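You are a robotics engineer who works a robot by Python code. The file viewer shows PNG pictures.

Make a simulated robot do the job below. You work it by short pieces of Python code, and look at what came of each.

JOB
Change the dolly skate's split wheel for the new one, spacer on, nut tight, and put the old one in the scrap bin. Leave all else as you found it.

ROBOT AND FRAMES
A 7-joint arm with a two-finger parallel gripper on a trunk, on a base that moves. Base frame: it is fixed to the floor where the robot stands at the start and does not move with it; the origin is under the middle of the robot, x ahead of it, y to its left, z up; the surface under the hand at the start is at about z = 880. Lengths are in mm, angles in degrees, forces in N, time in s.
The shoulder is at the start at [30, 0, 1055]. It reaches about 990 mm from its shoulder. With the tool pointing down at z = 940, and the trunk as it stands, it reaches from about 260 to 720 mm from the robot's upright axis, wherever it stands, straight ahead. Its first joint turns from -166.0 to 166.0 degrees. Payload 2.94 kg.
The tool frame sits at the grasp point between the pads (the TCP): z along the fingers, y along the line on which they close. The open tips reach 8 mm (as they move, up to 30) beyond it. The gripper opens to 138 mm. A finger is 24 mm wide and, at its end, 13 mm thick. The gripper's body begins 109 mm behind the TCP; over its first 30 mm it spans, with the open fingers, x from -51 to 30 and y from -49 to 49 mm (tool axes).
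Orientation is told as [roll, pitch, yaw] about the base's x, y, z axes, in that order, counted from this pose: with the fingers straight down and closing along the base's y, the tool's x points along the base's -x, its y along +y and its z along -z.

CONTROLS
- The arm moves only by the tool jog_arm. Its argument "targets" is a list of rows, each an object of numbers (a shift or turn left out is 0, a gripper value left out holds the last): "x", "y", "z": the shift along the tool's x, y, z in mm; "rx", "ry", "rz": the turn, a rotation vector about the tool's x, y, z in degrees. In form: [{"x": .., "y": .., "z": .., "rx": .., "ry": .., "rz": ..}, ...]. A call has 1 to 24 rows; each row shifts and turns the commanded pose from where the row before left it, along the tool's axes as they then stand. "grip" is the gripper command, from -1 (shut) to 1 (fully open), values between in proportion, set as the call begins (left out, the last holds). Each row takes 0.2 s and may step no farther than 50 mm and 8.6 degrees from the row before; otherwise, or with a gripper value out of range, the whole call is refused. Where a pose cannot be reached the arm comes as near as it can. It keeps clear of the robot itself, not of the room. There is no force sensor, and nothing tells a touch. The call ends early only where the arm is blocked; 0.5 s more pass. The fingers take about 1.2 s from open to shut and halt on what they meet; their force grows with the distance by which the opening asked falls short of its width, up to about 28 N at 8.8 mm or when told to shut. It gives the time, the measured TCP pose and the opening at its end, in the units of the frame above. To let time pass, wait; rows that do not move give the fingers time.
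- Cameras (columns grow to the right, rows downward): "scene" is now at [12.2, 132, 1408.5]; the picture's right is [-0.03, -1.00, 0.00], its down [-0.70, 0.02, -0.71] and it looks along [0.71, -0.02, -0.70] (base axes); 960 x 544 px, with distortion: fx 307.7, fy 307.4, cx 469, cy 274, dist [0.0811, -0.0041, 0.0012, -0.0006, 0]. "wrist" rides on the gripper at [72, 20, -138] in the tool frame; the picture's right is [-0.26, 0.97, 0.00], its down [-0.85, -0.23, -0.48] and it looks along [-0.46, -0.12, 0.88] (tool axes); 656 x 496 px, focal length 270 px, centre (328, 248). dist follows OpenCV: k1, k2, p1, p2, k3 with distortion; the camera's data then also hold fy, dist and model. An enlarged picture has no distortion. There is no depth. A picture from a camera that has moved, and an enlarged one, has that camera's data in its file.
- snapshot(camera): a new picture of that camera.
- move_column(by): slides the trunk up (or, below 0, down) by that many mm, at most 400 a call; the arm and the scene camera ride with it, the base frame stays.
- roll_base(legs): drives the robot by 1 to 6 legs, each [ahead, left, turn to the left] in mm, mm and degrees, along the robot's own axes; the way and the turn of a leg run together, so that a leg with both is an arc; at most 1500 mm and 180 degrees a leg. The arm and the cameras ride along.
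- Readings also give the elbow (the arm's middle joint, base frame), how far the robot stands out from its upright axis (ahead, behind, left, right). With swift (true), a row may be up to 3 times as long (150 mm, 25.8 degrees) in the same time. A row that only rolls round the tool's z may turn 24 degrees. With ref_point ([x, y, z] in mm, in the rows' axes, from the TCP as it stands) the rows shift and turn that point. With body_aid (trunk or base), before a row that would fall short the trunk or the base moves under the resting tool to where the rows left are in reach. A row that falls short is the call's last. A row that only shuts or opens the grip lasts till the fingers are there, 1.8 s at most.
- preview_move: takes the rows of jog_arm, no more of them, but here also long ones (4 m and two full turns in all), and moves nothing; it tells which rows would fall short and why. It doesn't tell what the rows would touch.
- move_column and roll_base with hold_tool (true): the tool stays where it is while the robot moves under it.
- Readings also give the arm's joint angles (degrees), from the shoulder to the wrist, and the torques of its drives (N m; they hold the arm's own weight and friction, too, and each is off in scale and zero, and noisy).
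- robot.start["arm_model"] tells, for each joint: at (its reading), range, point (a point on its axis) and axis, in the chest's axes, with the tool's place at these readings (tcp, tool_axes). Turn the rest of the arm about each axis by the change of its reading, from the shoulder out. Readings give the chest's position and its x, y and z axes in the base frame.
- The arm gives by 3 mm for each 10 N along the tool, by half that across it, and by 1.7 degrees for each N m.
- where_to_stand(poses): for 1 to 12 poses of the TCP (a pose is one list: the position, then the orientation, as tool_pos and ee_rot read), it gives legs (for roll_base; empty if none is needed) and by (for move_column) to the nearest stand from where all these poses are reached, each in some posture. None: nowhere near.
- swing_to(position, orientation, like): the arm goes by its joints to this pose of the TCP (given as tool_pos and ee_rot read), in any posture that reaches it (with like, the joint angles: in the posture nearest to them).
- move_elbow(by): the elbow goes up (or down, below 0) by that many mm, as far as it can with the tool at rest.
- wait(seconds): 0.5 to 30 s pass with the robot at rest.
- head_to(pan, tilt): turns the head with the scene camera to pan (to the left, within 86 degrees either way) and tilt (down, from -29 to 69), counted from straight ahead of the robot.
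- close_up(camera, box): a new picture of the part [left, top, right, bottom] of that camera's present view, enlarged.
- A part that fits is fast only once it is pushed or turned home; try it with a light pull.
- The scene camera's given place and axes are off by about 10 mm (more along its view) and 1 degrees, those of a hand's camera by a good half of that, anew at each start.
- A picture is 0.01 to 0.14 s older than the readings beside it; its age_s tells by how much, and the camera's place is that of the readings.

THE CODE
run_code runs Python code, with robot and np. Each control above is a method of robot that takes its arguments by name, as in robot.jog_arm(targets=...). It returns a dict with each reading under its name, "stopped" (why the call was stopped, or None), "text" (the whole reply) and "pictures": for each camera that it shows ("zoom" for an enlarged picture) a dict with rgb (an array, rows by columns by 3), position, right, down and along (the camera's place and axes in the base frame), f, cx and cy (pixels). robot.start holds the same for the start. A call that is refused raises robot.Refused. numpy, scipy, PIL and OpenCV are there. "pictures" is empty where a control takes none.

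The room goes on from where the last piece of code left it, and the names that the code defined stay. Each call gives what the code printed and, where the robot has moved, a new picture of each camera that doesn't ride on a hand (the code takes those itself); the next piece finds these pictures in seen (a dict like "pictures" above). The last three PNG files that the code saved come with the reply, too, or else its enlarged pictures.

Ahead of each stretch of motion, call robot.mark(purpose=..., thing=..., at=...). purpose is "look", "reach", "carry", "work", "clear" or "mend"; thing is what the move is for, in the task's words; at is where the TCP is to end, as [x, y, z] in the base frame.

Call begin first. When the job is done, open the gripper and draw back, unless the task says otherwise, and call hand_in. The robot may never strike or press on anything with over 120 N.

Request:
begin()

```text
The code runs in /workdir/runs/start0.
time_s: 0.0
tool_pos: [382.0, -203.1, 1092.7]
ee_rot: [0.1, -0.1, -0.1]
grip_width: 138.0
joint angles: [20.9, 3.8, -9.5, 99.4, 0.6, 76.9, -30.5]
joint torques: [-0.14, -10.86, 0.65, -8.62, -0.11, 0.1, -0.1]
elbow: [82.4, -25.0, 1413.3]
trunk travel left (down, up): [-275.0, 179.0]
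robot x, y, heading: [-0.7, -0.5, -0.1]
stands out: [433.0, 283.0, 283.0, 295.0]
chest position: [0.7, 0.6, 1055.6]
chest axes: [[1.0, 0.0, 0.0], [0.0, 1.0, 0.0], [0.0, 0.0, 1.0]]
head pan, tilt: [-1.9, 44.8]
at 0 s; pictures: scene
```

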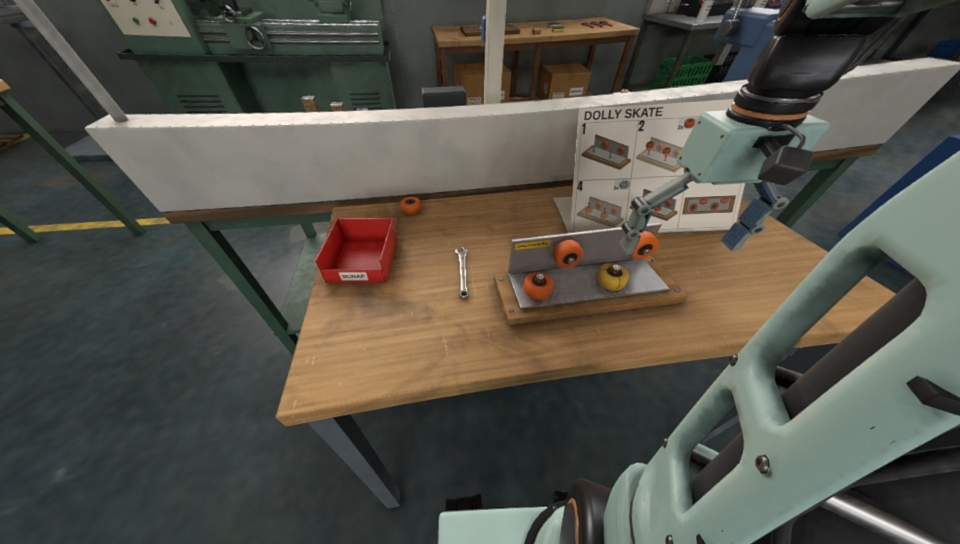

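```python
from PIL import Image
import json
print({k:(v if k not in('pictures',) else None) for k,v in robot.start.items()})
def save(p,name):
    Image.fromarray(p['rgb']).save(name)
def zoom(cam,box,name):
    r=robot.close_up(camera=cam,box=box); p=r['pictures']['zoom']; save(p,name); return p
z1=zoom('scene',[485,205,700,335],'z1.png')
z2=zoom('scene',[565,95,765,240],'z2.png')
z3=zoom('scene',[300,180,500,310],'z3.png')
print({k:v for k,v in z1.items() if k!='rgb'}, z1['rgb'].shape)
```

```text
{'stopped': None, 'text': 'time_s: 0.0\ntool_pos: [382.0, -203.1, 1092.7]\nee_rot: [0.1, -0.1, -0.1]\ngrip_width: 138.0\njoint angles: [20.9, 3.8, -9.5, 99.4, 0.6, 76.9, -30.5]\njoint torques: [-0.14, -10.86, 0.65, -8.62, -0.11, 0.1, -0.1]\nelbow: [82.4, -25.0, 1413.3]\ntrunk travel left (down, up): [-275.0, 179.0]\nrobot x, y, heading: [-0.7, -0.5, -0.1]\nstands out: [433.0, 283.0, 283.0, 295.0]\nchest position: [0.7, 0.6, 1055.6]\nchest axes: [[1.0, 0.0, 0.0], [0.0, 1.0, 0.0], [0.0, 0.0, 1.0]]\nhead pan, tilt: [-1.9, 44.8]', 'time_s': 0.0, 'tool_pos': [382.0, -203.1, 1092.7], 'ee_rot': [0.1, -0.1, -0.1], 'grip_width': 138.0, 'joint angles': [20.9, 3.8, -9.5, 99.4, 0.6, 76.9, -30.5], 'joint torques': [-0.14, -10.86, 0.65, -8.62, -0.11, 0.1, -0.1], 'elbow': [82.4, -25.0, 1413.3], 'trunk travel left (down, up)': [-275.0, 179.0], 'robot x, y, heading': [-0.7, -0.5, -0.1], 'stands out': [433.0, 283.0, 283.0, 295.0], 'chest position': [0.7, 0.6, 1055.6], 'chest axes': [[1.0, 0.0, 0.0], [0.0, 1.0, 0.0], [0.0, 0.0, 1.0]], 'head pan, tilt': [-1.9, 44.8], 'pictures': None, 'arm_model': {'at': [20.88, 3.79, -9.51, 99.4, 0.65, 76.86, -30.51], 'range': [[-164.0, 164.0], [-84.0, 118.0], [-147.0, 147.0], [2.0, 147.0], [-164.0, 164.0], [-115.0, 115.0], [-172.0, 172.0]], 'point': [[30.0, 0.0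, -140.0], [30.0, 0.0, 0.0], [36.7, -2.5, 107.8], [81.7, -25.8, 357.0], [182.5, -84.7, 364.8], [382.2, -202.4, 310.7], [382.2, -202.4, 240.7]], 'axis': [[0.0, 0.0, -1.0], [0.3563, 0.9344, 0.0], [0.0617, -0.0235, 0.9978], [0.5054, 0.8628, -0.0109], [0.839, -0.4944, -0.2273], [0.5077, 0.8616, 0.0001], [0.0001, 0.0001, -1.0]], 'slides': [False, False, False, False, False, False, False], 'tcp': [382.2, -202.4, 38.7], 'tool_axes': [[-1.0, 0.0, -0.0001], [0.0, 1.0, 0.0001], [0.0001, 0.0001, -1.0]]}}
{'position': array([  12.2,  132. , 1408.5]), 'right': array([-0.0323, -0.9995,  0.    ]), 'down': array([-0.7037,  0.0227, -0.7102]), 'along': array([ 0.7098, -0.0229, -0.704 ]), 'f': 1290.7, 'cx': -19.5, 'cy': 288.7, 'age_s': 0.024} (544, 960, 3)
at 0 s; pictures: z1.png, z2.png, z3.png
```

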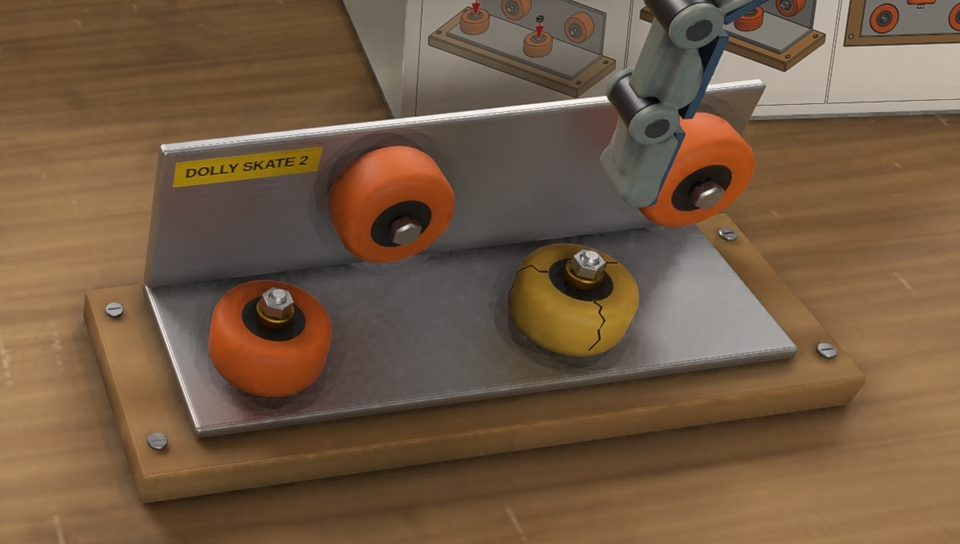

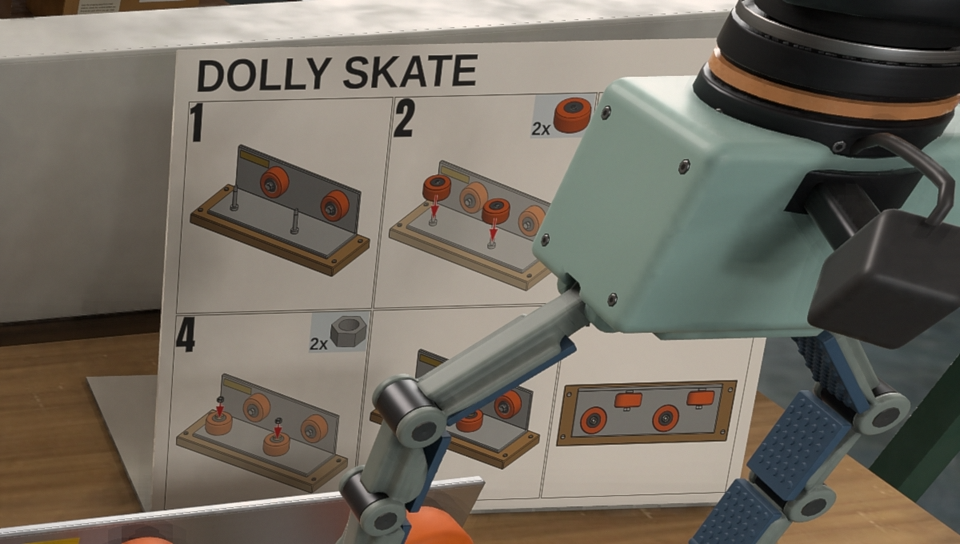

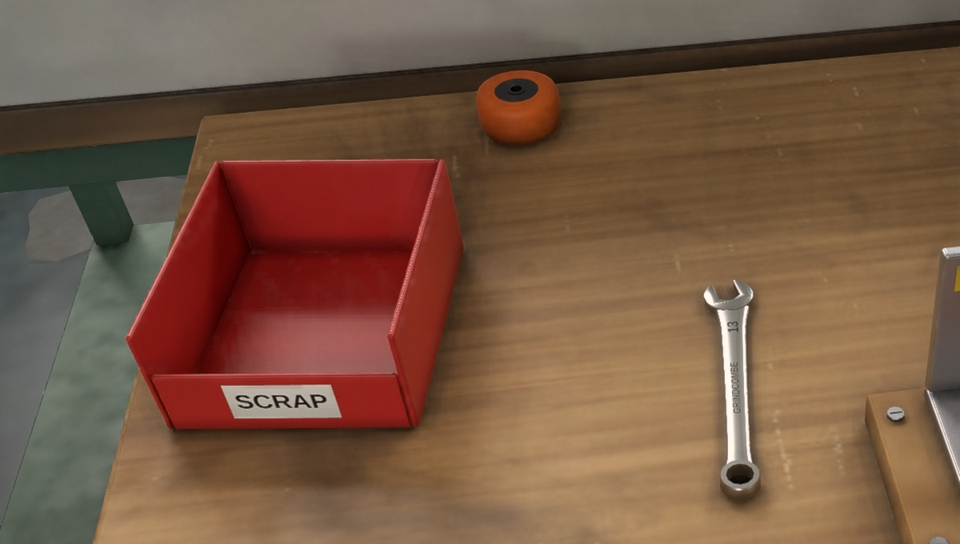

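```python
z4=zoom('scene',[585,250,645,300],'z4.png')
z5=zoom('scene',[510,260,570,310],'z5.png')
w=robot.snapshot(camera='wrist')['pictures']['wrist']; save(w,'w0.png')
print({k:v for k,v in w.items() if k!='rgb'})
print({k:v for k,v in z4.items() if k!='rgb'})
print({k:v for k,v in robot.start['pictures']['scene'].items() if k!='rgb'})
```

```text
{'position': array([ 310. , -181.7, 1231.5]), 'right': array([2.603e-01, 9.656e-01, 1.000e-04]), 'down': array([ 0.8494, -0.2289,  0.4755]), 'along': array([ 0.4591, -0.1237, -0.8798]), 'f': 269.6, 'cx': 328.0, 'cy': 248.0, 'age_s': 0.018}
{'position': array([  12.2,  132. , 1408.5]), 'right': array([-0.0323, -0.9995,  0.    ]), 'down': array([-0.7037,  0.0227, -0.7102]), 'along': array([ 0.7098, -0.0229, -0.704 ]), 'f': 3385.7, 'cx': -1097.1, 'cy': 261.7, 'age_s': 0.024}
{'position': array([  12.2,  132. , 1408.5]), 'right': array([-0.0323, -0.9995,  0.    ]), 'down': array([-0.7037,  0.0227, -0.7102]), 'along': array([ 0.7098, -0.0229, -0.704 ]), 'f': 307.7, 'cx': 469.0, 'cy': 274.0, 'fy': 307.4, 'dist': array([ 0.0811, -0.0041,  0.0012, -0.0006,  0.    ]), 'model': 'radial', 'age_s': 0.024}
at 0 s; pictures: z4.png, z5.png, w0.png
```

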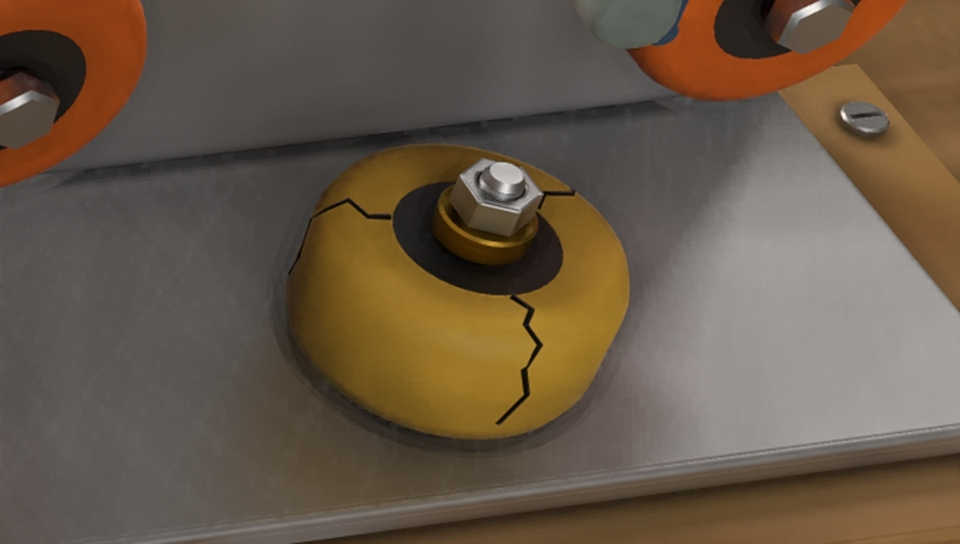

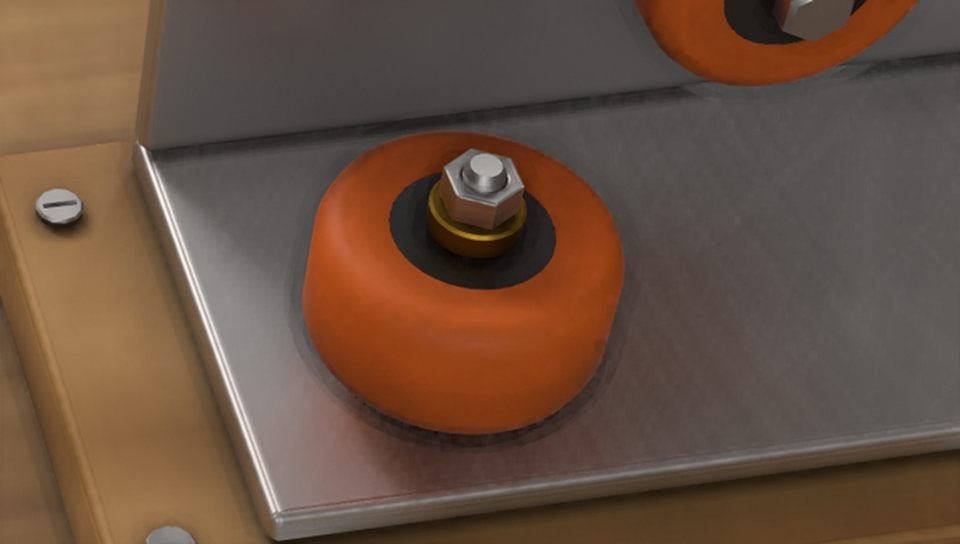

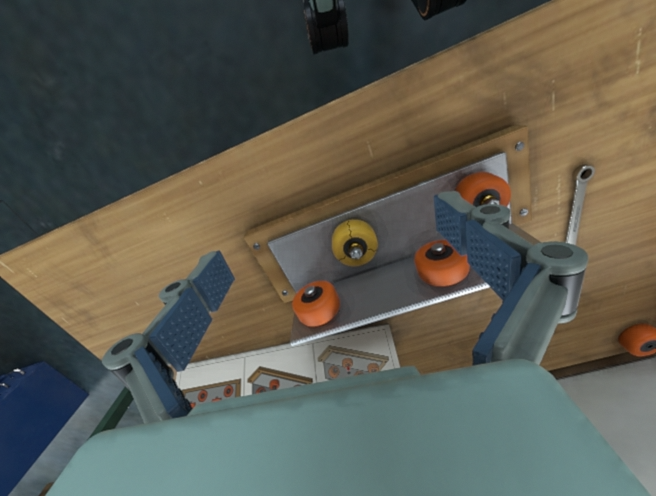

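```python
wz1=zoom('wrist',[300,200,410,283],'wz1.png')
wz2=zoom('wrist',[170,320,410,420],'wz2.png')
wz3=zoom('wrist',[440,110,650,270],'wz3.png')
for p in (wz1,wz2,wz3): print({k:v for k,v in p.items() if k!='rgb'},p['rgb'].shape)
```

```text
{'position': array([ 310. , -181.7, 1231.5]), 'right': array([2.603e-01, 9.656e-01, 1.000e-04]), 'down': array([ 0.8494, -0.2289,  0.4755]), 'along': array([ 0.4591, -0.1237, -0.8798]), 'f': 1607.8, 'cx': 167.0, 'cy': 286.8, 'age_s': 0.018} (496, 656, 3)
{'position': array([ 310. , -181.7, 1231.5]), 'right': array([2.603e-01, 9.656e-01, 1.000e-04]), 'down': array([ 0.8494, -0.2289,  0.4755]), 'along': array([ 0.4591, -0.1237, -0.8798]), 'f': 736.9, 'cx': 431.9, 'cy': -85.5, 'age_s': 0.018} (496, 656, 3)
{'position': array([ 310. , -181.7, 1231.5]), 'right': array([2.603e-01, 9.656e-01, 1.000e-04]), 'down': array([ 0.8494, -0.2289,  0.4755]), 'along': array([ 0.4591, -0.1237, -0.8798]), 'f': 835.7, 'cx': -344.7, 'cy': 427.8, 'age_s': 0.018} (496, 656, 3)
at 0 s; pictures: wz1.png, wz2.png, wz3.png
```

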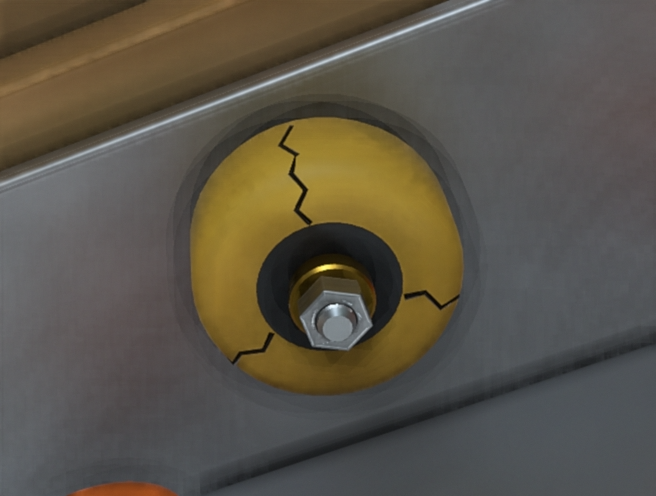

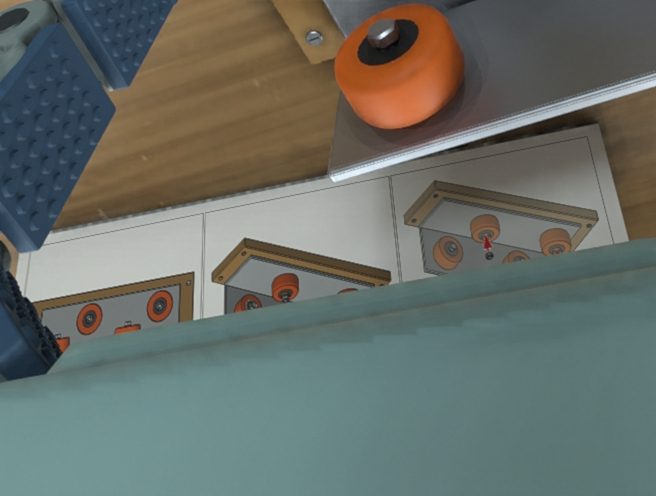

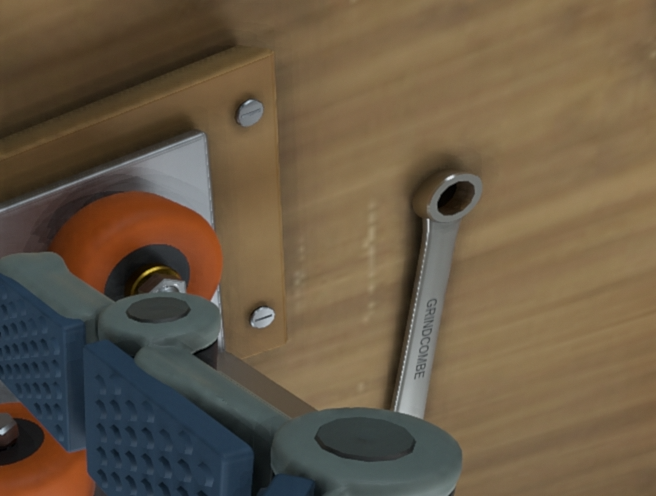

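```python
import cv2
from scipy.spatial.transform import Rotation as Rot
np.set_printoptions(precision=2,suppress=True,linewidth=150)
def ray(p,u,v):
    if 'dist' in p and p['dist'] is not None:
        K=np.array([[p['f'],0,p['cx']],[0,p.get('fy',p['f']),p['cy']],[0,0,1.]])
        x,y=cv2.undistortPoints(np.array([[[u,v]]],float),K,np.array(p['dist'],float))[0,0]
    else:
        x,y=(u-p['cx'])/p['f'],(v-p['cy'])/p['f']
    d=np.array(p['right'])*x+np.array(p['down'])*y+np.array(p['along'])
    return np.array(p['position'],float),d/np.linalg.norm(d)
def tri(*obs):
    A=np.zeros((3,3));b=np.zeros(3);rs=[ray(*o) for o in obs]
    for o,d in rs:
        M=np.eye(3)-np.outer(d,d);A+=M;b+=M@o
    X=np.linalg.solve(A,b)
    return X,[round(float(np.linalg.norm(np.cross(X-o,d))),2) for o,d in rs]
def onz(p,u,v,z):
    o,d=ray(p,u,v);return o+d*(z-o[2])/d[2]
def proj(p,X):
    q=np.array(X,float)-p['position'];x,y,z=q@p['right'],q@p['down'],q@p['along']
    return np.array([p['cx']+p['f']*x/z,p['cy']+p['f']*y/z])
w0=w
print('stud',tri((z4,505,176),(wz1,338,327)))
print('scrLN',tri((z1,157,440),(wz3,249,112)))
print('scrLF',tri((z1,114,309),(wz3,262,317)))
print('scrRF',tri((z1,727,234),(wz2,314,38)))
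print('scrRN',tri((z1,826,350),(w0,257,245)))
print('ring',tri((z3,740,473),(wz3,456,197)))
print('plate corner NL',tri((z1,198,432),(wz3,204,133)))
print('wall top R',tri((z1,765,83),(wz2,332,179)))
print('board corner NL',tri((z1,140,480),(wz3,273,51)))
s1=zoom('scene',[440,240,490,305],'s1.png')
s2=zoom('scene',[390,190,432,222],'s2.png')
s3=zoom('wrist',[560,150,610,215],'s3.png')
```

```text
stud (array([ 468.05, -188.53,  966.27]), [2.78, 2.78])
scrLN (array([416.22,  28.09, 893.04]), [3.36, 3.36])
scrLF (array([507.33,  40.09, 892.9 ]), [4.75, 4.75])
scrRF (array([ 528.63, -302.54,  922.92]), [2.79, 2.79])
scrRN (array([ 442.24, -312.01,  924.33]), [0.02, 0.02])
ring (array([481.57, 127.  , 875.29]), [4.62, 4.62])
plate corner NL (array([417.37,   8.12, 898.37]), [2.55, 2.55])
wall top R (array([ 528.12, -279.58, 1024.25]), [3.97, 3.97])
board corner NL (array([396.95,  38.76, 886.82]), [2.72, 2.72])
at 0 s; pictures: s1.png, s2.png, s3.png
```

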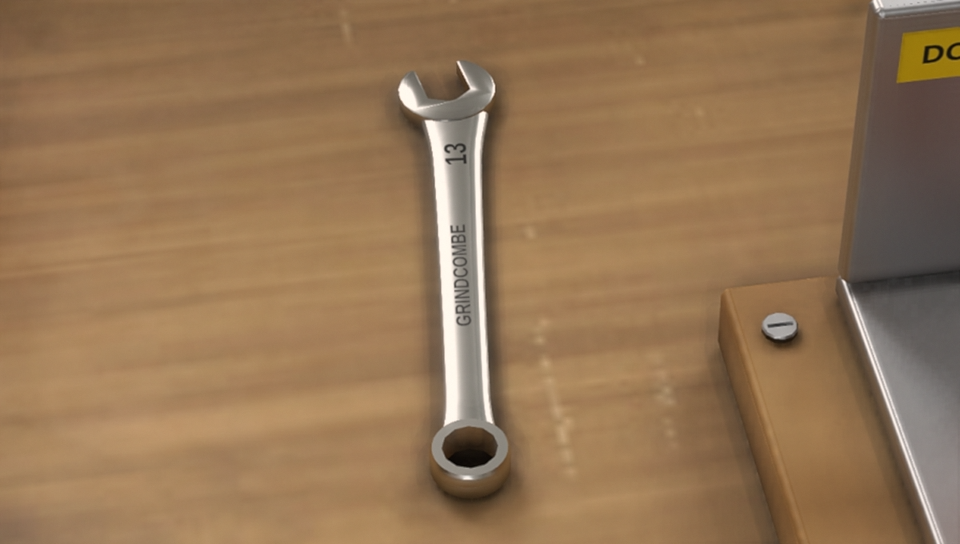

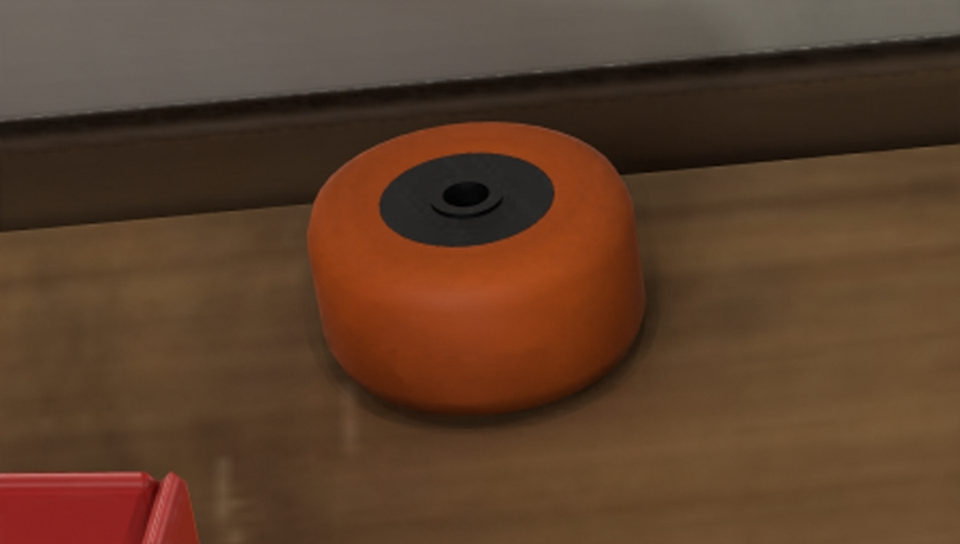

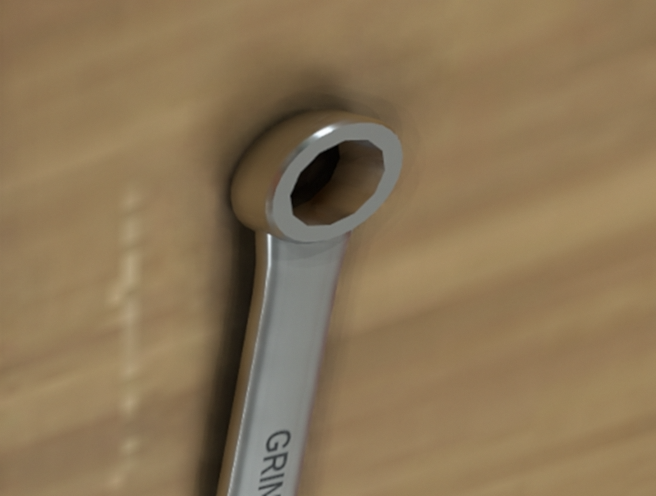

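```python
f1=zoom('wrist',[130,240,270,380],'f1.png')
f2=zoom('wrist',[415,180,555,320],'f2.png')
f3=zoom('scene',[605,160,805,270],'f3.png')
```

```text
at 0 s; pictures: f1.png, f2.png, f3.png
```

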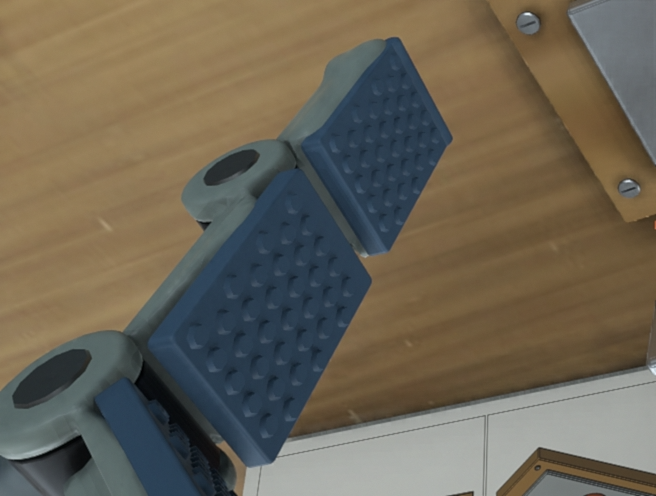

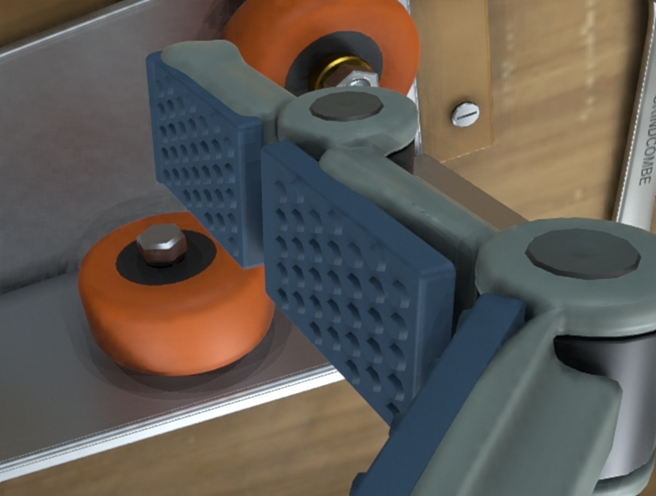

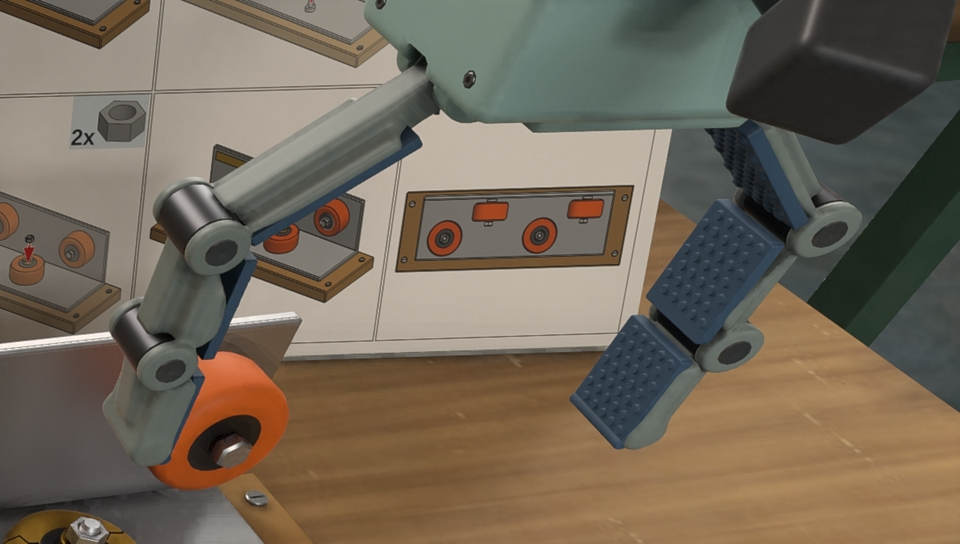

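```python
R0=np.diag([-1.,1,-1])
def Rtool(rot):
    return Rot.from_euler('xyz',rot,degrees=True).as_matrix()@R0
st=robot.start
Rt=Rtool(st['ee_rot']);Pt=np.array(st['tool_pos'])
print(Rt.T@(w0['position']-Pt),Rt.T@w0['right'],Rt.T@w0['down'],Rt.T@w0['along'])
def tray(p,u,v,Pt=Pt,Rt=Rt):
    o,d=ray(p,u,v);return Rt.T@(o-Pt),Rt.T@d
def ony(p,u,v,y):
    o,d=tray(p,u,v);return o+d*(y-o[1])/d[1]
for uv in [(398,38),(452,139),(316,143),(385,251),(300,170),(371,281),(172,341),(272,462)]:
    print(uv,ony(f1,*uv,-69))
for uv in [(148,57),(157,180),(240,128),(245,267),(263,149),(268,292),(420,275)]:
    print(uv,ony(f2,*uv,69))
for uv in [(570,399),(618,447),(633,316),(688,359),(647,298),(700,343),(720,200),(779,244)]:
    print(uv,ony(f3,*uv,-69))
```

```text
[  71.79   21.52 -138.89] [-0.26  0.97  0.  ] [-0.85 -0.23 -0.47] [-0.46 -0.12  0.88]
(398, 38) [  8.02 -69.    14.97]
(452, 139) [-15.58 -69.    15.35]
(316, 143) [  8.7 -69.  -19.3]
(385, 251) [-14.1  -69.   -18.54]
(300, 170) [  8.15 -69.   -25.37]
(371, 281) [-14.51 -69.   -25.06]
(172, 341) [  8.36 -69.   -58.52]
(272, 462) [-14.26 -69.   -57.98]
(148, 57) [ 9.08 69.   15.19]
(157, 180) [-14.44  69.    15.88]
(240, 128) [ 10.66  69.   -20.47]
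(245, 267) [-11.32  69.   -20.39]
(263, 149) [ 10.49  69.   -27.22]
(268, 292) [-11.08  69.   -27.62]
(420, 275) [ 11.55  69.   -60.39]
(570, 399) [-11.12 -69.    -0.61]
(618, 447) [ 13.62 -69.    -1.46]
(633, 316) [ -9.78 -69.   -34.15]
(688, 359) [ 14.61 -69.   -36.31]
(647, 298) [ -9.41 -69.   -41.06]
(700, 343) [ 14.59 -69.   -42.11]
(720, 200) [ -8.4  -69.   -75.68]
(779, 244) [ 15.64 -69.   -76.63]
at 0 s; pictures: none, as the robot has not moved
```

```python
from scipy.optimize import least_squares
def Rcam(p): 
    M=np.array([p['right'],p['down'],p['along']],float).T
    U,_,Vt=np.linalg.svd(M);return U@Vt
# nominal mount from the start reading
Rt0=np.array(st['arm_model']['tool_axes']).T
Rm=Rt0.T@Rcam(w0); tm=np.array([72.,20,-138])
def toolpose(p):
    R=Rcam(p)@Rm.T; return np.array(p['position'])-R@tm,R
print(toolpose(w0))
OFF={'w':np.zeros(6),'s':np.zeros(6)}
def campose(p,k,off=None):
    o=(off or OFF)[k];R=Rcam(p)
    return np.array(p['position'])+R@o[:3],R@Rot.from_rotvec(np.radians(o[3:])).as_matrix()
def cor(p,k):
    t,R=campose(p,k);q=dict(p);q.update(position=t,right=R[:,0],down=R[:,1],along=R[:,2]);return q
def nrm(p,u,v):
    o,d=ray(p,u,v);q=Rcam(p).T@d;return q[:2]/q[2]
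OBS=[] # (pic,kind,name,u,v,sigma_px)
def add(p,k,name,u,v,s=2.):OBS.append((p,k,name,nrm(p,u,v),s/p['f']))
add(z4,'s','stud',505,176,3);add(wz1,'w','stud',338,327)
add(z1,'s','sLN',157,440);add(wz3,'w','sLN',249,112)
add(z1,'s','sLF',114,309);add(wz3,'w','sLF',262,317);add(z5,'s','sLF',59,205,3);add(f2,'w','sLF',466,114)
add(z1,'s','sRF',727,234);add(f1,'w','sRF',629,187);add(z4,'s','sRF',864,117,3)
add(z1,'s','sRN',826,350);add(f1,'w','sRN',528,22)
add(s1,'s','ring',470,446,3);add(s3,'w','ring',337,182,3)
add(z1,'s','pNL',198,432,3);add(wz3,'w','pNL',204,133,3)
add(z1,'s','pNR',796,347,3);add(f1,'w','pNR',570,9,4)
add(z1,'s','wallR',765,83,3);add(wz2,'w','wallR',332,179,3)
add(z1,'s','boltL',406,234);add(f2,'w','boltL',160,238)
add(z1,'s','boltR',711,197);add(wz2,'w','boltR',381,30)
TOOLOBS=[] # pic,kind,(sx,sy,zname,halfopen),uv,toolpose
tp0=toolpose(w0)
def addt(p,k,sx,sy,zn,h,u,v,tp,s=3.):TOOLOBS.append((p,k,sx,sy,zn,h,nrm(p,u,v),s/p['f'],tp))
for (u,v),sx,zn in [((398,38),1,'tip'),((452,139),-1,'tip'),((316,143),1,'b1'),((385,251),-1,'b1'),((300,170),1,'t2'),((371,281),-1,'t2')]: addt(f1,'w',sx,-1,zn,69,u,v,tp0)
for (u,v),sx,zn in [((148,57),1,'tip'),((157,180),-1,'tip'),((240,128),1,'b1'),((245,267),-1,'b1'),((263,149),1,'t2'),((268,292),-1,'t2')]: addt(f2,'w',sx,1,zn,69,u,v,tp0)
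for (u,v),sx,zn in [((570,399),-1,'tip'),((618,447),1,'tip'),((633,316),-1,'b1'),((688,359),1,'b1'),((647,298),-1,'t2'),((700,343),1,'t2')]: addt(f3,'s',sx,-1,zn,69,u,v,tp0)
LEVEL=[['sLN','sLF','sRF','sRN'],['pNL','pNR'],['boltL','boltR']]
PTS={}
ZT={'tip':8.,'b1':-26.,'t2':-33.}
def BA(verbose=True):
    names=sorted({o[2] for o in OBS});zn=sorted({o[4] for o in TOOLOBS})
    X0=[]
    for n in names:
        A=np.zeros((3,3));b=np.zeros(3)
        for p,k,nn,xy,s in OBS:
            if nn==n:
                t,R=campose(p,k);d=R@np.r_[xy,1];d/=np.linalg.norm(d);M=np.eye(3)-np.outer(d,d);A+=M;b+=M@t
        X0.append(np.linalg.solve(A+1e-9*np.eye(3),b))
    x0=np.r_[OFF['w'],OFF['s'],11.5,[ZT.get(z,20.) for z in zn],np.ravel(X0)]
    def un(x): return {'w':x[:6],'s':x[6:12]},x[12],dict(zip(zn,x[13:13+len(zn)])),dict(zip(names,x[13+len(zn):].reshape(-1,3)))
    def res(x):
        off,hw,Z,P=un(x);r=[]
        for p,k,n,xy,s in OBS:
            t,R=campose(p,k,off);q=R.T@(P[n]-t);r+=list((q[:2]/q[2]-xy)/s)
        for p,k,sx,sy,z,h,xy,s,tp in TOOLOBS:
            t,R=campose(p,k,off);X=tp[0]+tp[1]@np.array([sx*hw,sy*h,Z[z]]);q=R.T@(X-t);r+=list((q[:2]/q[2]-xy)/s)
        for g in LEVEL:
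            z=np.array([P[n][2] for n in g]);r+=list((z-z.mean())/0.3)
        r+=list(off['w']/[4,4,7,.6,.6,.6])+list(off['s']/[8,8,14,1,1,1])+[(hw-11.5)/.5,(Z['tip']-8)/1.]
        return np.array(r)
    sol=least_squares(res,x0,loss='soft_l1')
    off,hw,Z,P=un(sol.x);OFF.update(off);PTS.update(P);ZT.update(Z)
    if verbose:
        print('off',OFF,'hw',hw,Z,'rms',np.sqrt(np.mean(sol.fun**2)))
        C=np.linalg.inv(sol.jac.T@sol.jac);sd=np.sqrt(np.diag(C));print('sd',sd[:12])
        for i,n in enumerate(names):print(n,P[n],sd[13+len(zn)+3*i:16+len(zn)+3*i])
        r=sol.fun
        for i,o in enumerate(OBS):
            if np.hypot(*r[2*i:2*i+2])>2:print('res',o[1],o[2],r[2*i:2*i+2])
        for i,o in enumerate(TOOLOBS):
            j=i+len(OBS)
            if np.hypot(*r[2*j:2*j+2])>2:print('rest',o[1:6],r[2*j:2*j+2])
BA()
```

```text
(array([ 382.01, -201.69, 1093.51]), array([[-1.,  0.,  0.],
       [-0.,  1.,  0.],
       [-0.,  0., -1.]]))
off {'w': array([-0.9 ,  1.94, -7.3 ,  0.25,  0.39,  0.33]), 's': array([ 4.74, -8.81, 15.8 , -0.96,  0.03,  0.68])} hw 11.299694341054401 {'b1': np.float64(-25.0926481873405), 't2': np.float64(-31.81169547304642), 'tip': np.float64(8.173157319702174)} rms 0.52091938394899
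sd [1.32 1.26 1.11 0.41 0.42 0.14 5.55 3.86 9.3  0.46 0.38 0.16]
boltL [480.43 -96.96 968.78] [4.05 2.15 5.55]
boltR [ 499.28 -255.78  968.83] [4.54 2.37 5.56]
pNL [412.76   9.24 906.6 ] [3.27 4.37 7.28]
pNR [ 450.76 -303.49  906.63] [4.15 3.83 7.29]
ring [474.41 123.99 886.98] [4.78 7.22 8.34]
sLF [500.56  39.74 901.26] [5.03 5.22 7.58]
sLN [411.52  28.88 901.29] [3.21 4.8  7.57]
sRF [ 541.74 -311.8   901.28] [6.01 4.   7.59]
sRN [ 453.49 -323.21  901.29] [4.   4.16 7.57]
stud [ 471.47 -188.37  958.28] [3.73 1.27 5.55]
wallR [ 547.95 -291.76 1002.73] [7.64 4.47 6.87]
rest ('w', -1, 1, 'tip', 69) [ 1.3  -1.53]
at 0 s; pictures: none, as the robot has not moved
```

```python
def S(p):return cor(p,'s')
def W(p):return cor(p,'w')
print('ring',onz(S(s1),470,446,888),'OD',onz(S(s1),431,446,888),onz(S(s1),509,446,888),'ring bottom',onz(S(s1),470,498,879))
print('jaw',onz(S(s1),447,85,885),onz(S(s1),415,72,885),onz(S(s1),460,62,885))
for v,ul,ur in[(410,445,491),(300,439,486),(200,434,482),(125,426,486)]:
    a,b=onz(S(s1),ul,v,885),onz(S(s1),ur,v,885);print((a+b)/2,np.linalg.norm(a-b))
print('new wheel',onz(S(s2),466,193,911),onz(S(s2),380,203,909),onz(S(s2),555,195,909),onz(S(s2),307,240,903),onz(S(s2),635,220,903))
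for uv in[(220,162),(443,160),(127,338),(391,337)]:print('bin top',onz(S(z3),*uv,940))
for uv in[(172,429),(416,427),(463,250)]:print('bin bot',onz(S(z3),*uv,879))
print('wall top L',onz(S(z1),163,148,1003),'wall foot L',onz(S(z1),147,287,906.6))
print('left stud',onz(S(z5),484,166,958))
print('wheel edges',onz(W(wz1),190,260,925),onz(W(wz1),463,255,925))
print('hub',onz(W(wz1),257,287,940),onz(W(wz1),403,287,940),'spacer',onz(W(wz1),289,300,947),onz(W(wz1),375,300,947))
for uv in[(327,290),(360,295),(372,324),(349,351),(313,346),(299,316)]:
    X=onz(W(wz1),*uv,955);print('nut',X)
sc=robot.start['pictures']['scene']
for uv in[(279,415),(331,209),(800,343)]:print('table',onz(S(sc),*uv,879))
for uv in [(573,230),(738,228),(555,198)]:print('card',onz(S(sc),*uv,879))
```

```text
ring [473.35 123.94 888.  ] OD [473.84 134.22 888.  ] [472.86 113.67 888.  ] ring bottom [463.08 124.43 879.  ]
jaw [620.91 126.67 885.  ] [627.41 136.31 885.  ] [631.39 122.43 885.  ]
[488.69 124.09 885.  ] 12.359599570161128
[529.79 124.44 885.  ] 13.152203472264082
[570.22 124.64 885.  ] 13.958438646172523
[602.67 124.39 885.  ] 17.976196246846136
new wheel [811.87 268.56 911.  ] [812.66 283.95 909.  ] [813.57 253.42 909.  ] [811.  297.5 903. ] [814.27 240.17 903.  ]
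bin top [693.78 433.43 940.  ]
bin top [688.72 297.52 940.  ]
bin top [537.8  443.03 940.  ]
bin top [531.68 304.22 940.  ]
bin bot [528.79 437.35 879.  ]
bin bot [523.73 302.12 879.  ]
bin bot [676.95 294.51 879.  ]
wall top L [ 510.79   21.64 1003.  ] wall foot L [510.87  21.25 906.6 ]
left stud [453.42 -29.84 958.  ]
wheel edges [ 465.72 -216.81  925.  ] [ 480.49 -158.74  925.  ]
hub [ 468.14 -203.17  940.  ] [ 476.36 -173.44  940.  ] spacer [ 469.12 -197.01  947.  ] [ 473.87 -179.83  947.  ]
nut [ 464.51 -188.73  955.  ]
nut [ 467.4  -182.57  955.  ]
nut [ 474.61 -181.61  955.  ]
nut [ 479.58 -187.45  955.  ]
nut [ 476.46 -194.3   955.  ]
nut [ 468.84 -195.49  955.  ]
table [240.15 427.22 879.  ]
table [828.98 505.28 879.  ]
table [ 336.96 -484.97  879.  ]
card [ 694.72 -180.21  879.  ]
card [ 674.53 -595.17  879.  ]
card [ 855.7  -168.74  879.  ]
at 0 s; pictures: none, as the robot has not moved
```

```python
from scipy.interpolate import CubicSpline, PchipInterpolator
from scipy.spatial.transform import Slerp
def Ry(yaw,pitch=0,roll=0): return Rtool([roll,pitch,yaw])
CMD={'p':tp0[0].copy(),'R':tp0[1].copy()}
def G(w): return float(np.clip(2*w/138-1,-1,1))
def rows_from(poses,p=None,R=None):
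    p=CMD['p'] if p is None else p;R=CMD['R'] if R is None else R;rows=[]
    for q,Q in poses:
        d=R.T@(np.array(q)-p);rv=np.degrees(Rot.from_matrix(R.T@Q).as_rotvec())
        rows.append({k:round(float(v),4) for k,v in zip(('x','y','z','rx','ry','rz'),np.r_[d,rv])});p,R=np.array(q,float),Q
    return rows
LAST={}
def show(r):
    LAST['r']=r
    print('t',r['time_s'],'pos',r['tool_pos'],'rot',r['ee_rot'],'w',r['grip_width'],'stop',r['stopped'],'\n  q',r['joint angles'],'tau',r['joint torques'],'cmd',CMD['p'])
def run(poses,grip=None,quiet=False,**kw):
    rows=rows_from(poses);r=None
    for i in range(0,len(rows),24):
        a=dict(targets=rows[i:i+24],**kw)
        if grip is not None:a['grip']=grip
        r=robot.jog_arm(**a)
        k=min(i+24,len(rows))-1;CMD['p'],CMD['R']=np.array(poses[k][0],float),poses[k][1]
        if r['stopped']:print('STOPPED',r['text']);break
    LAST['r']=r
    if not quiet:show(r)
    return r
def plan(wps,v=42,w=7.5,ease=True):
    # wps: list of (pos,[roll,pitch,yaw]) with yaw unwrapped; starts from CMD with CMD['e']
    P=np.array([CMD['p']]+[np.array(a,float) for a,b in wps]);E=np.array([CMD['e']]+[np.array(b,float) for a,b in wps])
    seg=np.maximum(np.maximum(np.linalg.norm(np.diff(P,axis=0),axis=1)/v,np.linalg.norm(np.diff(E,axis=0),axis=1)/w),1e-3)
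    s=np.r_[0,np.cumsum(seg)];f=PchipInterpolator(s,np.c_[P,E])
    ss=np.linspace(0,s[-1],600);Y=f(ss)
    c=np.r_[0,np.cumsum(np.maximum(np.maximum(np.linalg.norm(np.diff(Y[:,:3],axis=0),axis=1)/v,np.linalg.norm(np.diff(Y[:,3:],axis=0),axis=1)/w),1e-9))]
    n=int(np.ceil(c[-1]+(1.4 if ease else 0)));n=max(n,1);wt=np.ones(n)
    if ease and n>=3: wt[0]=.55;wt[-1]=.4
    if ease and n>=6: wt[-2]=.75
    u=np.cumsum(wt)/wt.sum()*c[-1];Y=f(np.interp(u,c,ss))
    return [(y[:3],Rtool(y[3:])) for y in Y],E[-1]
CMD['e']=np.zeros(3)
def go(wps,grip=None,v=42,w=7.5,ease=True,**kw):
    poses,e=plan(wps,v,w,ease);r=run(poses,grip,**kw);CMD['e']=e;return r
def pv(wps,**k):
    poses,e=plan(wps,**k);rows=rows_from(poses[-24:] if len(poses)<=24 else [poses[i] for i in np.linspace(0,len(poses)-1,24).astype(int)])
    print(len(poses),robot.preview_move(targets=rows)['text'])
def snap(name=None):
    p=robot.snapshot(camera='wrist')['pictures']['wrist']
    if name:save(p,name)
    return p
def wzoom(p,X,half,name):
    u,v=proj(W(p),X);return zoom('wrist',[int(max(0,u-half)),int(max(0,v-half*.756)),int(min(656,u+half)),int(min(496,v+half*.756))],name)
wps=[([500,40,1080],[0,0,.3]),([562,124.6,1000],[0,0,.4])]
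pv(wps)
robot.mark(purpose='reach',thing='spanner',at=[562,124.6,1000])
go(wps,grip=G(36))
w1=snap('w1.png');print(toolpose(w1))
```

```text
12 every row is in reach
t 2.9 pos [560.9, 122.5, 999.5] rot [-0.1, 0.3, 0.4] w 36.5 stop None 
  q [-8.0, 29.2, 7.3, 79.8, -3.8, 71.5, 15.3] tau [-0.14, -18.42, 1.73, -8.27, -0.01, 0.03, -0.07] cmd [ 562.   124.6 1000. ]
(array([ 561.62,  121.63, 1000.21]), array([[-1., -0., -0.],
       [-0.,  1., -0.],
       [ 0., -0., -1.]]))
at 3 s; pictures: scene, w1.png
```

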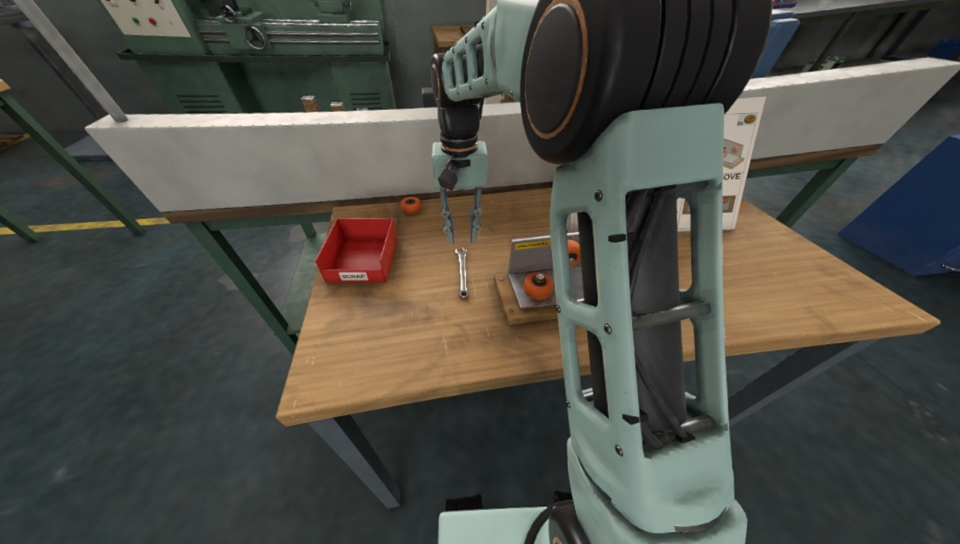

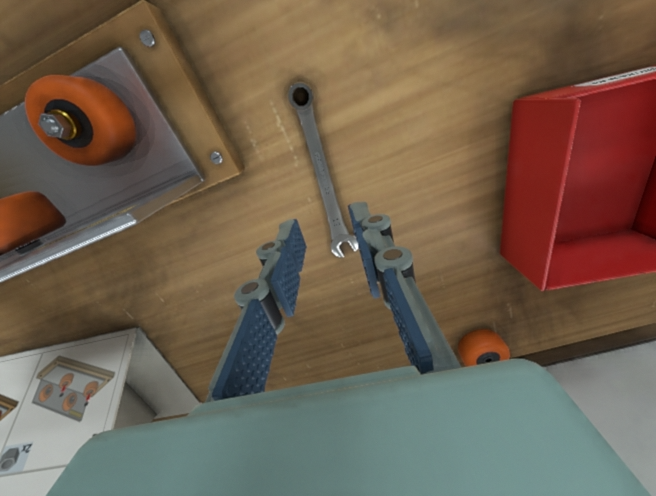

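```python
def tp(p):
    t,R=toolpose(p);return t,Rot.from_matrix(R@R0.T).as_euler('xyz',degrees=True)
print(tp(w1),LAST['r']['text'])
a1=zoom('wrist',[250,65,360,148],'a1.png')
a2=zoom('wrist',[255,190,405,325],'a2.png')
a3=zoom('wrist',[20,10,260,200],'a3.png')
```

```text
(array([ 561.62,  121.63, 1000.21]), array([-0.14,  0.27,  0.21])) time_s: 2.9
tool_pos: [560.9, 122.5, 999.5]
ee_rot: [-0.1, 0.3, 0.4]
grip_width: 36.5
joint angles: [-8.0, 29.2, 7.3, 79.8, -3.8, 71.5, 15.3]
joint torques: [-0.14, -18.42, 1.73, -8.27, -0.01, 0.03, -0.07]
elbow: [230.2, 34.9, 1351.2]
joints allow a turn about the tool's z of: [170.0, -220.0]
trunk travel left (down, up): [-275.0, 179.0]
robot x, y, heading: [-0.7, -0.5, -0.1]
stands out: [614.0, 283.0, 283.0, 283.0]
chest position: [0.6, 0.5, 1055.6]
chest axes: [[1.0, 0.0, 0.0001], [0.0, 1.0, 0.0001], [-0.0001, -0.0001, 1.0]]
head pan, tilt: [-1.9, 44.8]
at 3 s; pictures: a1.png, a2.png, a3.png
```

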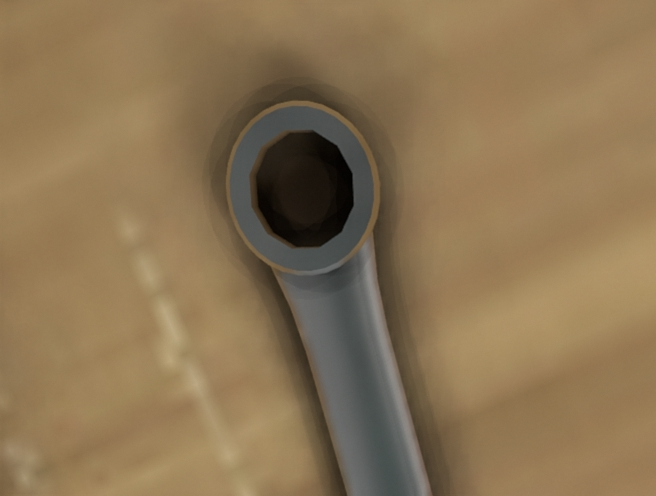

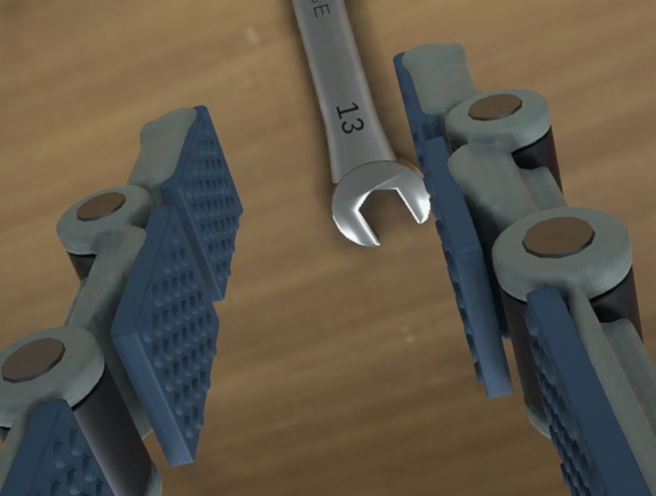

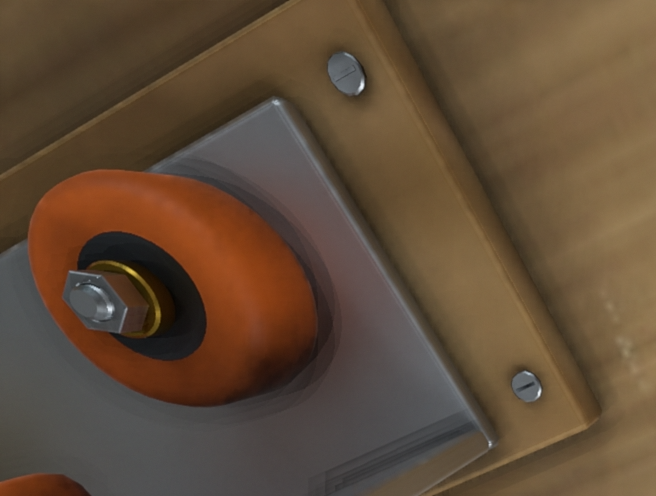

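```python
a4=zoom('scene',[660,90,800,235],'a4.png')
a5=zoom('scene',[420,195,510,255],'a5.png')
a6=zoom('wrist',[430,300,540,383],'a6.png')
```

```text
at 3 s; pictures: a4.png, a5.png, a6.png
```

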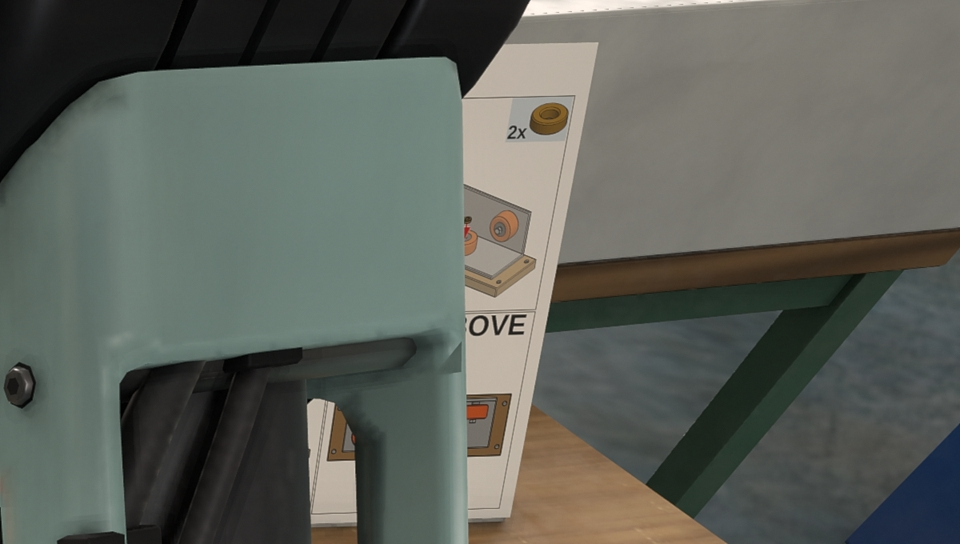

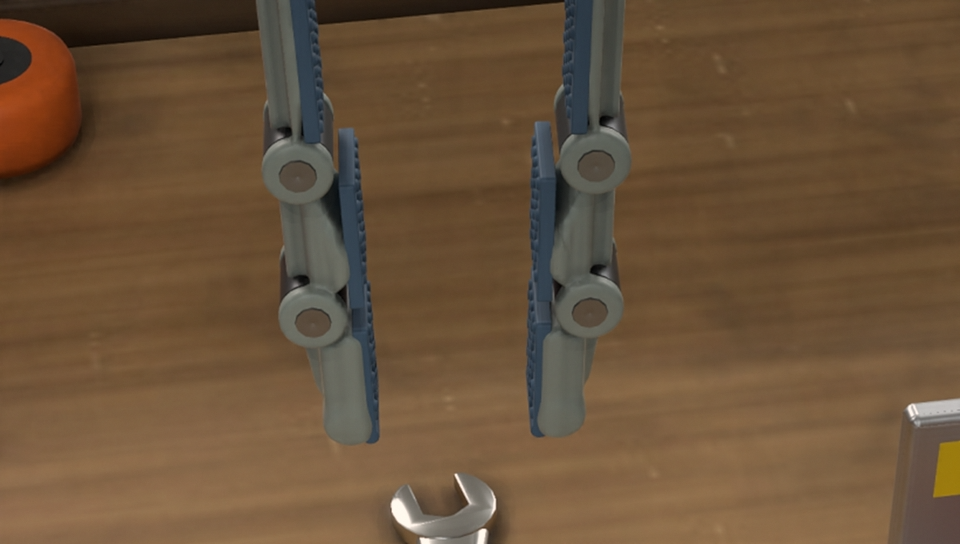

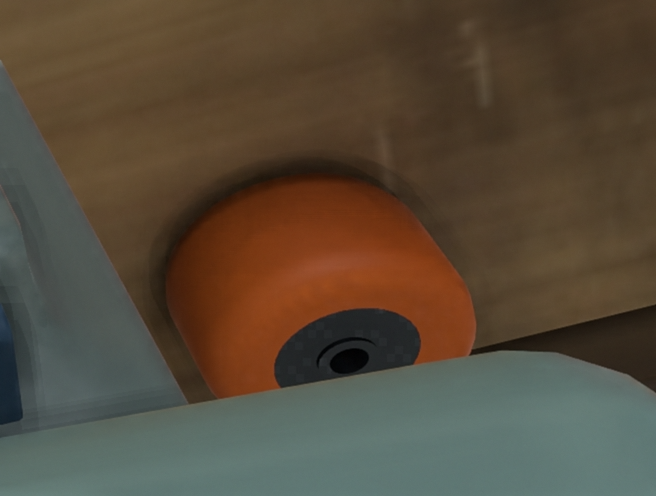

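```python
add(a1,'w','ring',302,188);add(a3,'w','sLN',346,73);add(a3,'w','sLF',526,386);add(a3,'w','pNL',276,101,3)
add(a3,'w','studL',86,299);add(z5,'s','studL',484,166,3)
add(a6,'w','new',349,361);add(s2,'s','new',466,193,3)
add(a2,'w','jawA',380,245);add(s1,'s','jawA',460,62,3)
add(a3,'w','pFL',493,445,3);add(z5,'s','pFL',140,149,5)
LEVEL[1].append('pFL');LEVEL.append(['stud','studL'])
tp1=toolpose(w1)
h=36.5/2
addt(a2,'w',1,-1,'tip36',h,205,107,tp1);addt(a2,'w',-1,-1,'tip36',h,243,211,tp1);addt(a2,'w',1,1,'tip36',h,393,56,tp1)
addt(a5,'s',1,1,'tip36',h,379,441,tp1);addt(a5,'s',1,-1,'tip36',h,531,435,tp1)
BA()
```

```text
off {'w': array([-0.35,  0.6 , -7.18, -0.25,  0.24,  0.53]), 's': array([ 3.97, -6.59, 18.32, -0.53,  0.21,  0.88])} hw 11.362782544590608 {'b1': np.float64(-25.02448966410475), 't2': np.float64(-31.710067008554905), 'tip': np.float64(8.131308205667958), 'tip36': np.float64(29.333396858822667)} rms 0.5662270041397459
sd [0.44 0.85 1.07 0.23 0.12 0.09 2.32 2.74 1.18 0.23 0.19 0.13]
boltL [481.74 -97.84 969.8 ] [1.29 0.66 1.82]
boltR [ 500.19 -256.57  969.84] [1.68 1.13 1.84]
jawA [640.67 120.45 881.85] [2.13 0.64 3.29]
new [830.68 268.15 904.97] [6.89 2.35 5.12]
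pFL [516.93  20.34 905.92] [1.24 0.96 1.61]
pNL [415.7    8.29 906.  ] [0.89 0.85 1.57]
pNR [ 452.77 -304.9   905.99] [2.08 1.59 1.62]
ring [477.58 122.41 887.6 ] [0.64 0.44 1.62]
sLF [503.18  38.37 902.05] [0.8  0.55 1.4 ]
sLN [414.16  27.96 901.96] [0.82 0.68 1.4 ]
sRF [ 543.52 -313.3   902.01] [1.73 1.12 1.43]
sRN [ 454.73 -323.93  902.01] [1.4  1.09 1.43]
stud [ 472.39 -188.98  959.56] [1.02 0.49 1.39]
studL [453.64 -29.86 959.62] [0.74 0.82 1.39]
wallR [ 548.61 -292.83 1003.95] [5.04 3.27 4.62]
rest ('w', -1, 1, 'tip', 69) [ 1.37 -2.11]
at 3 s; pictures: none, as the robot has not moved
```

```python
def topview(p,k,c,z,half=15,sc=16,name=None,yaw=0):
    # orthographic rectification onto plane z; picture up = +x, left = +y (rotated by yaw)
    q=cor(p,k);n=int(2*half*sc);g=(np.arange(n)+.5)/sc-half
    U,V=np.meshgrid(g,g);ca,sa=np.cos(np.radians(yaw)),np.sin(np.radians(yaw))
    X=np.stack([c[0]+(-V)*ca-(-U)*sa,c[1]+(-V)*sa+(-U)*ca,np.full_like(U,z)],-1)-q['position']
    zz=X@q['along'];mu=q['cx']+q['f']*(X@q['right'])/zz;mv=q['cy']+q['f']*(X@q['down'])/zz
    im=cv2.remap(p['rgb'],(mu-.5).astype('f4'),(mv-.5).astype('f4'),cv2.INTER_CUBIC)
    if name:Image.fromarray(im).save(name)
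    return im
for p,a,b in[(a1,(345,494),(427,478)),(a2,(293,8),(345,0)),(a2,(320,100),(371,88))]:
    A,B=onz(W(p),*a,884.5),onz(W(p),*b,884.5);print((A+B)/2,A-B)
im=topview(a1,'w',PTS['ring'],887.6,15,24,'t1.png')
im2=topview(wz1,'w',PTS['stud'],956,15,24,'t2.png')
```

```text
[518.73 122.22 884.5 ] [ -1.09 -12.76   0.  ]
[561.96 122.54 884.5 ] [ -1.57 -14.04   0.  ]
[588.81 122.92 884.5 ] [ -0.31 -14.72   0.  ]
at 3 s; pictures: t1.png, t2.png
```

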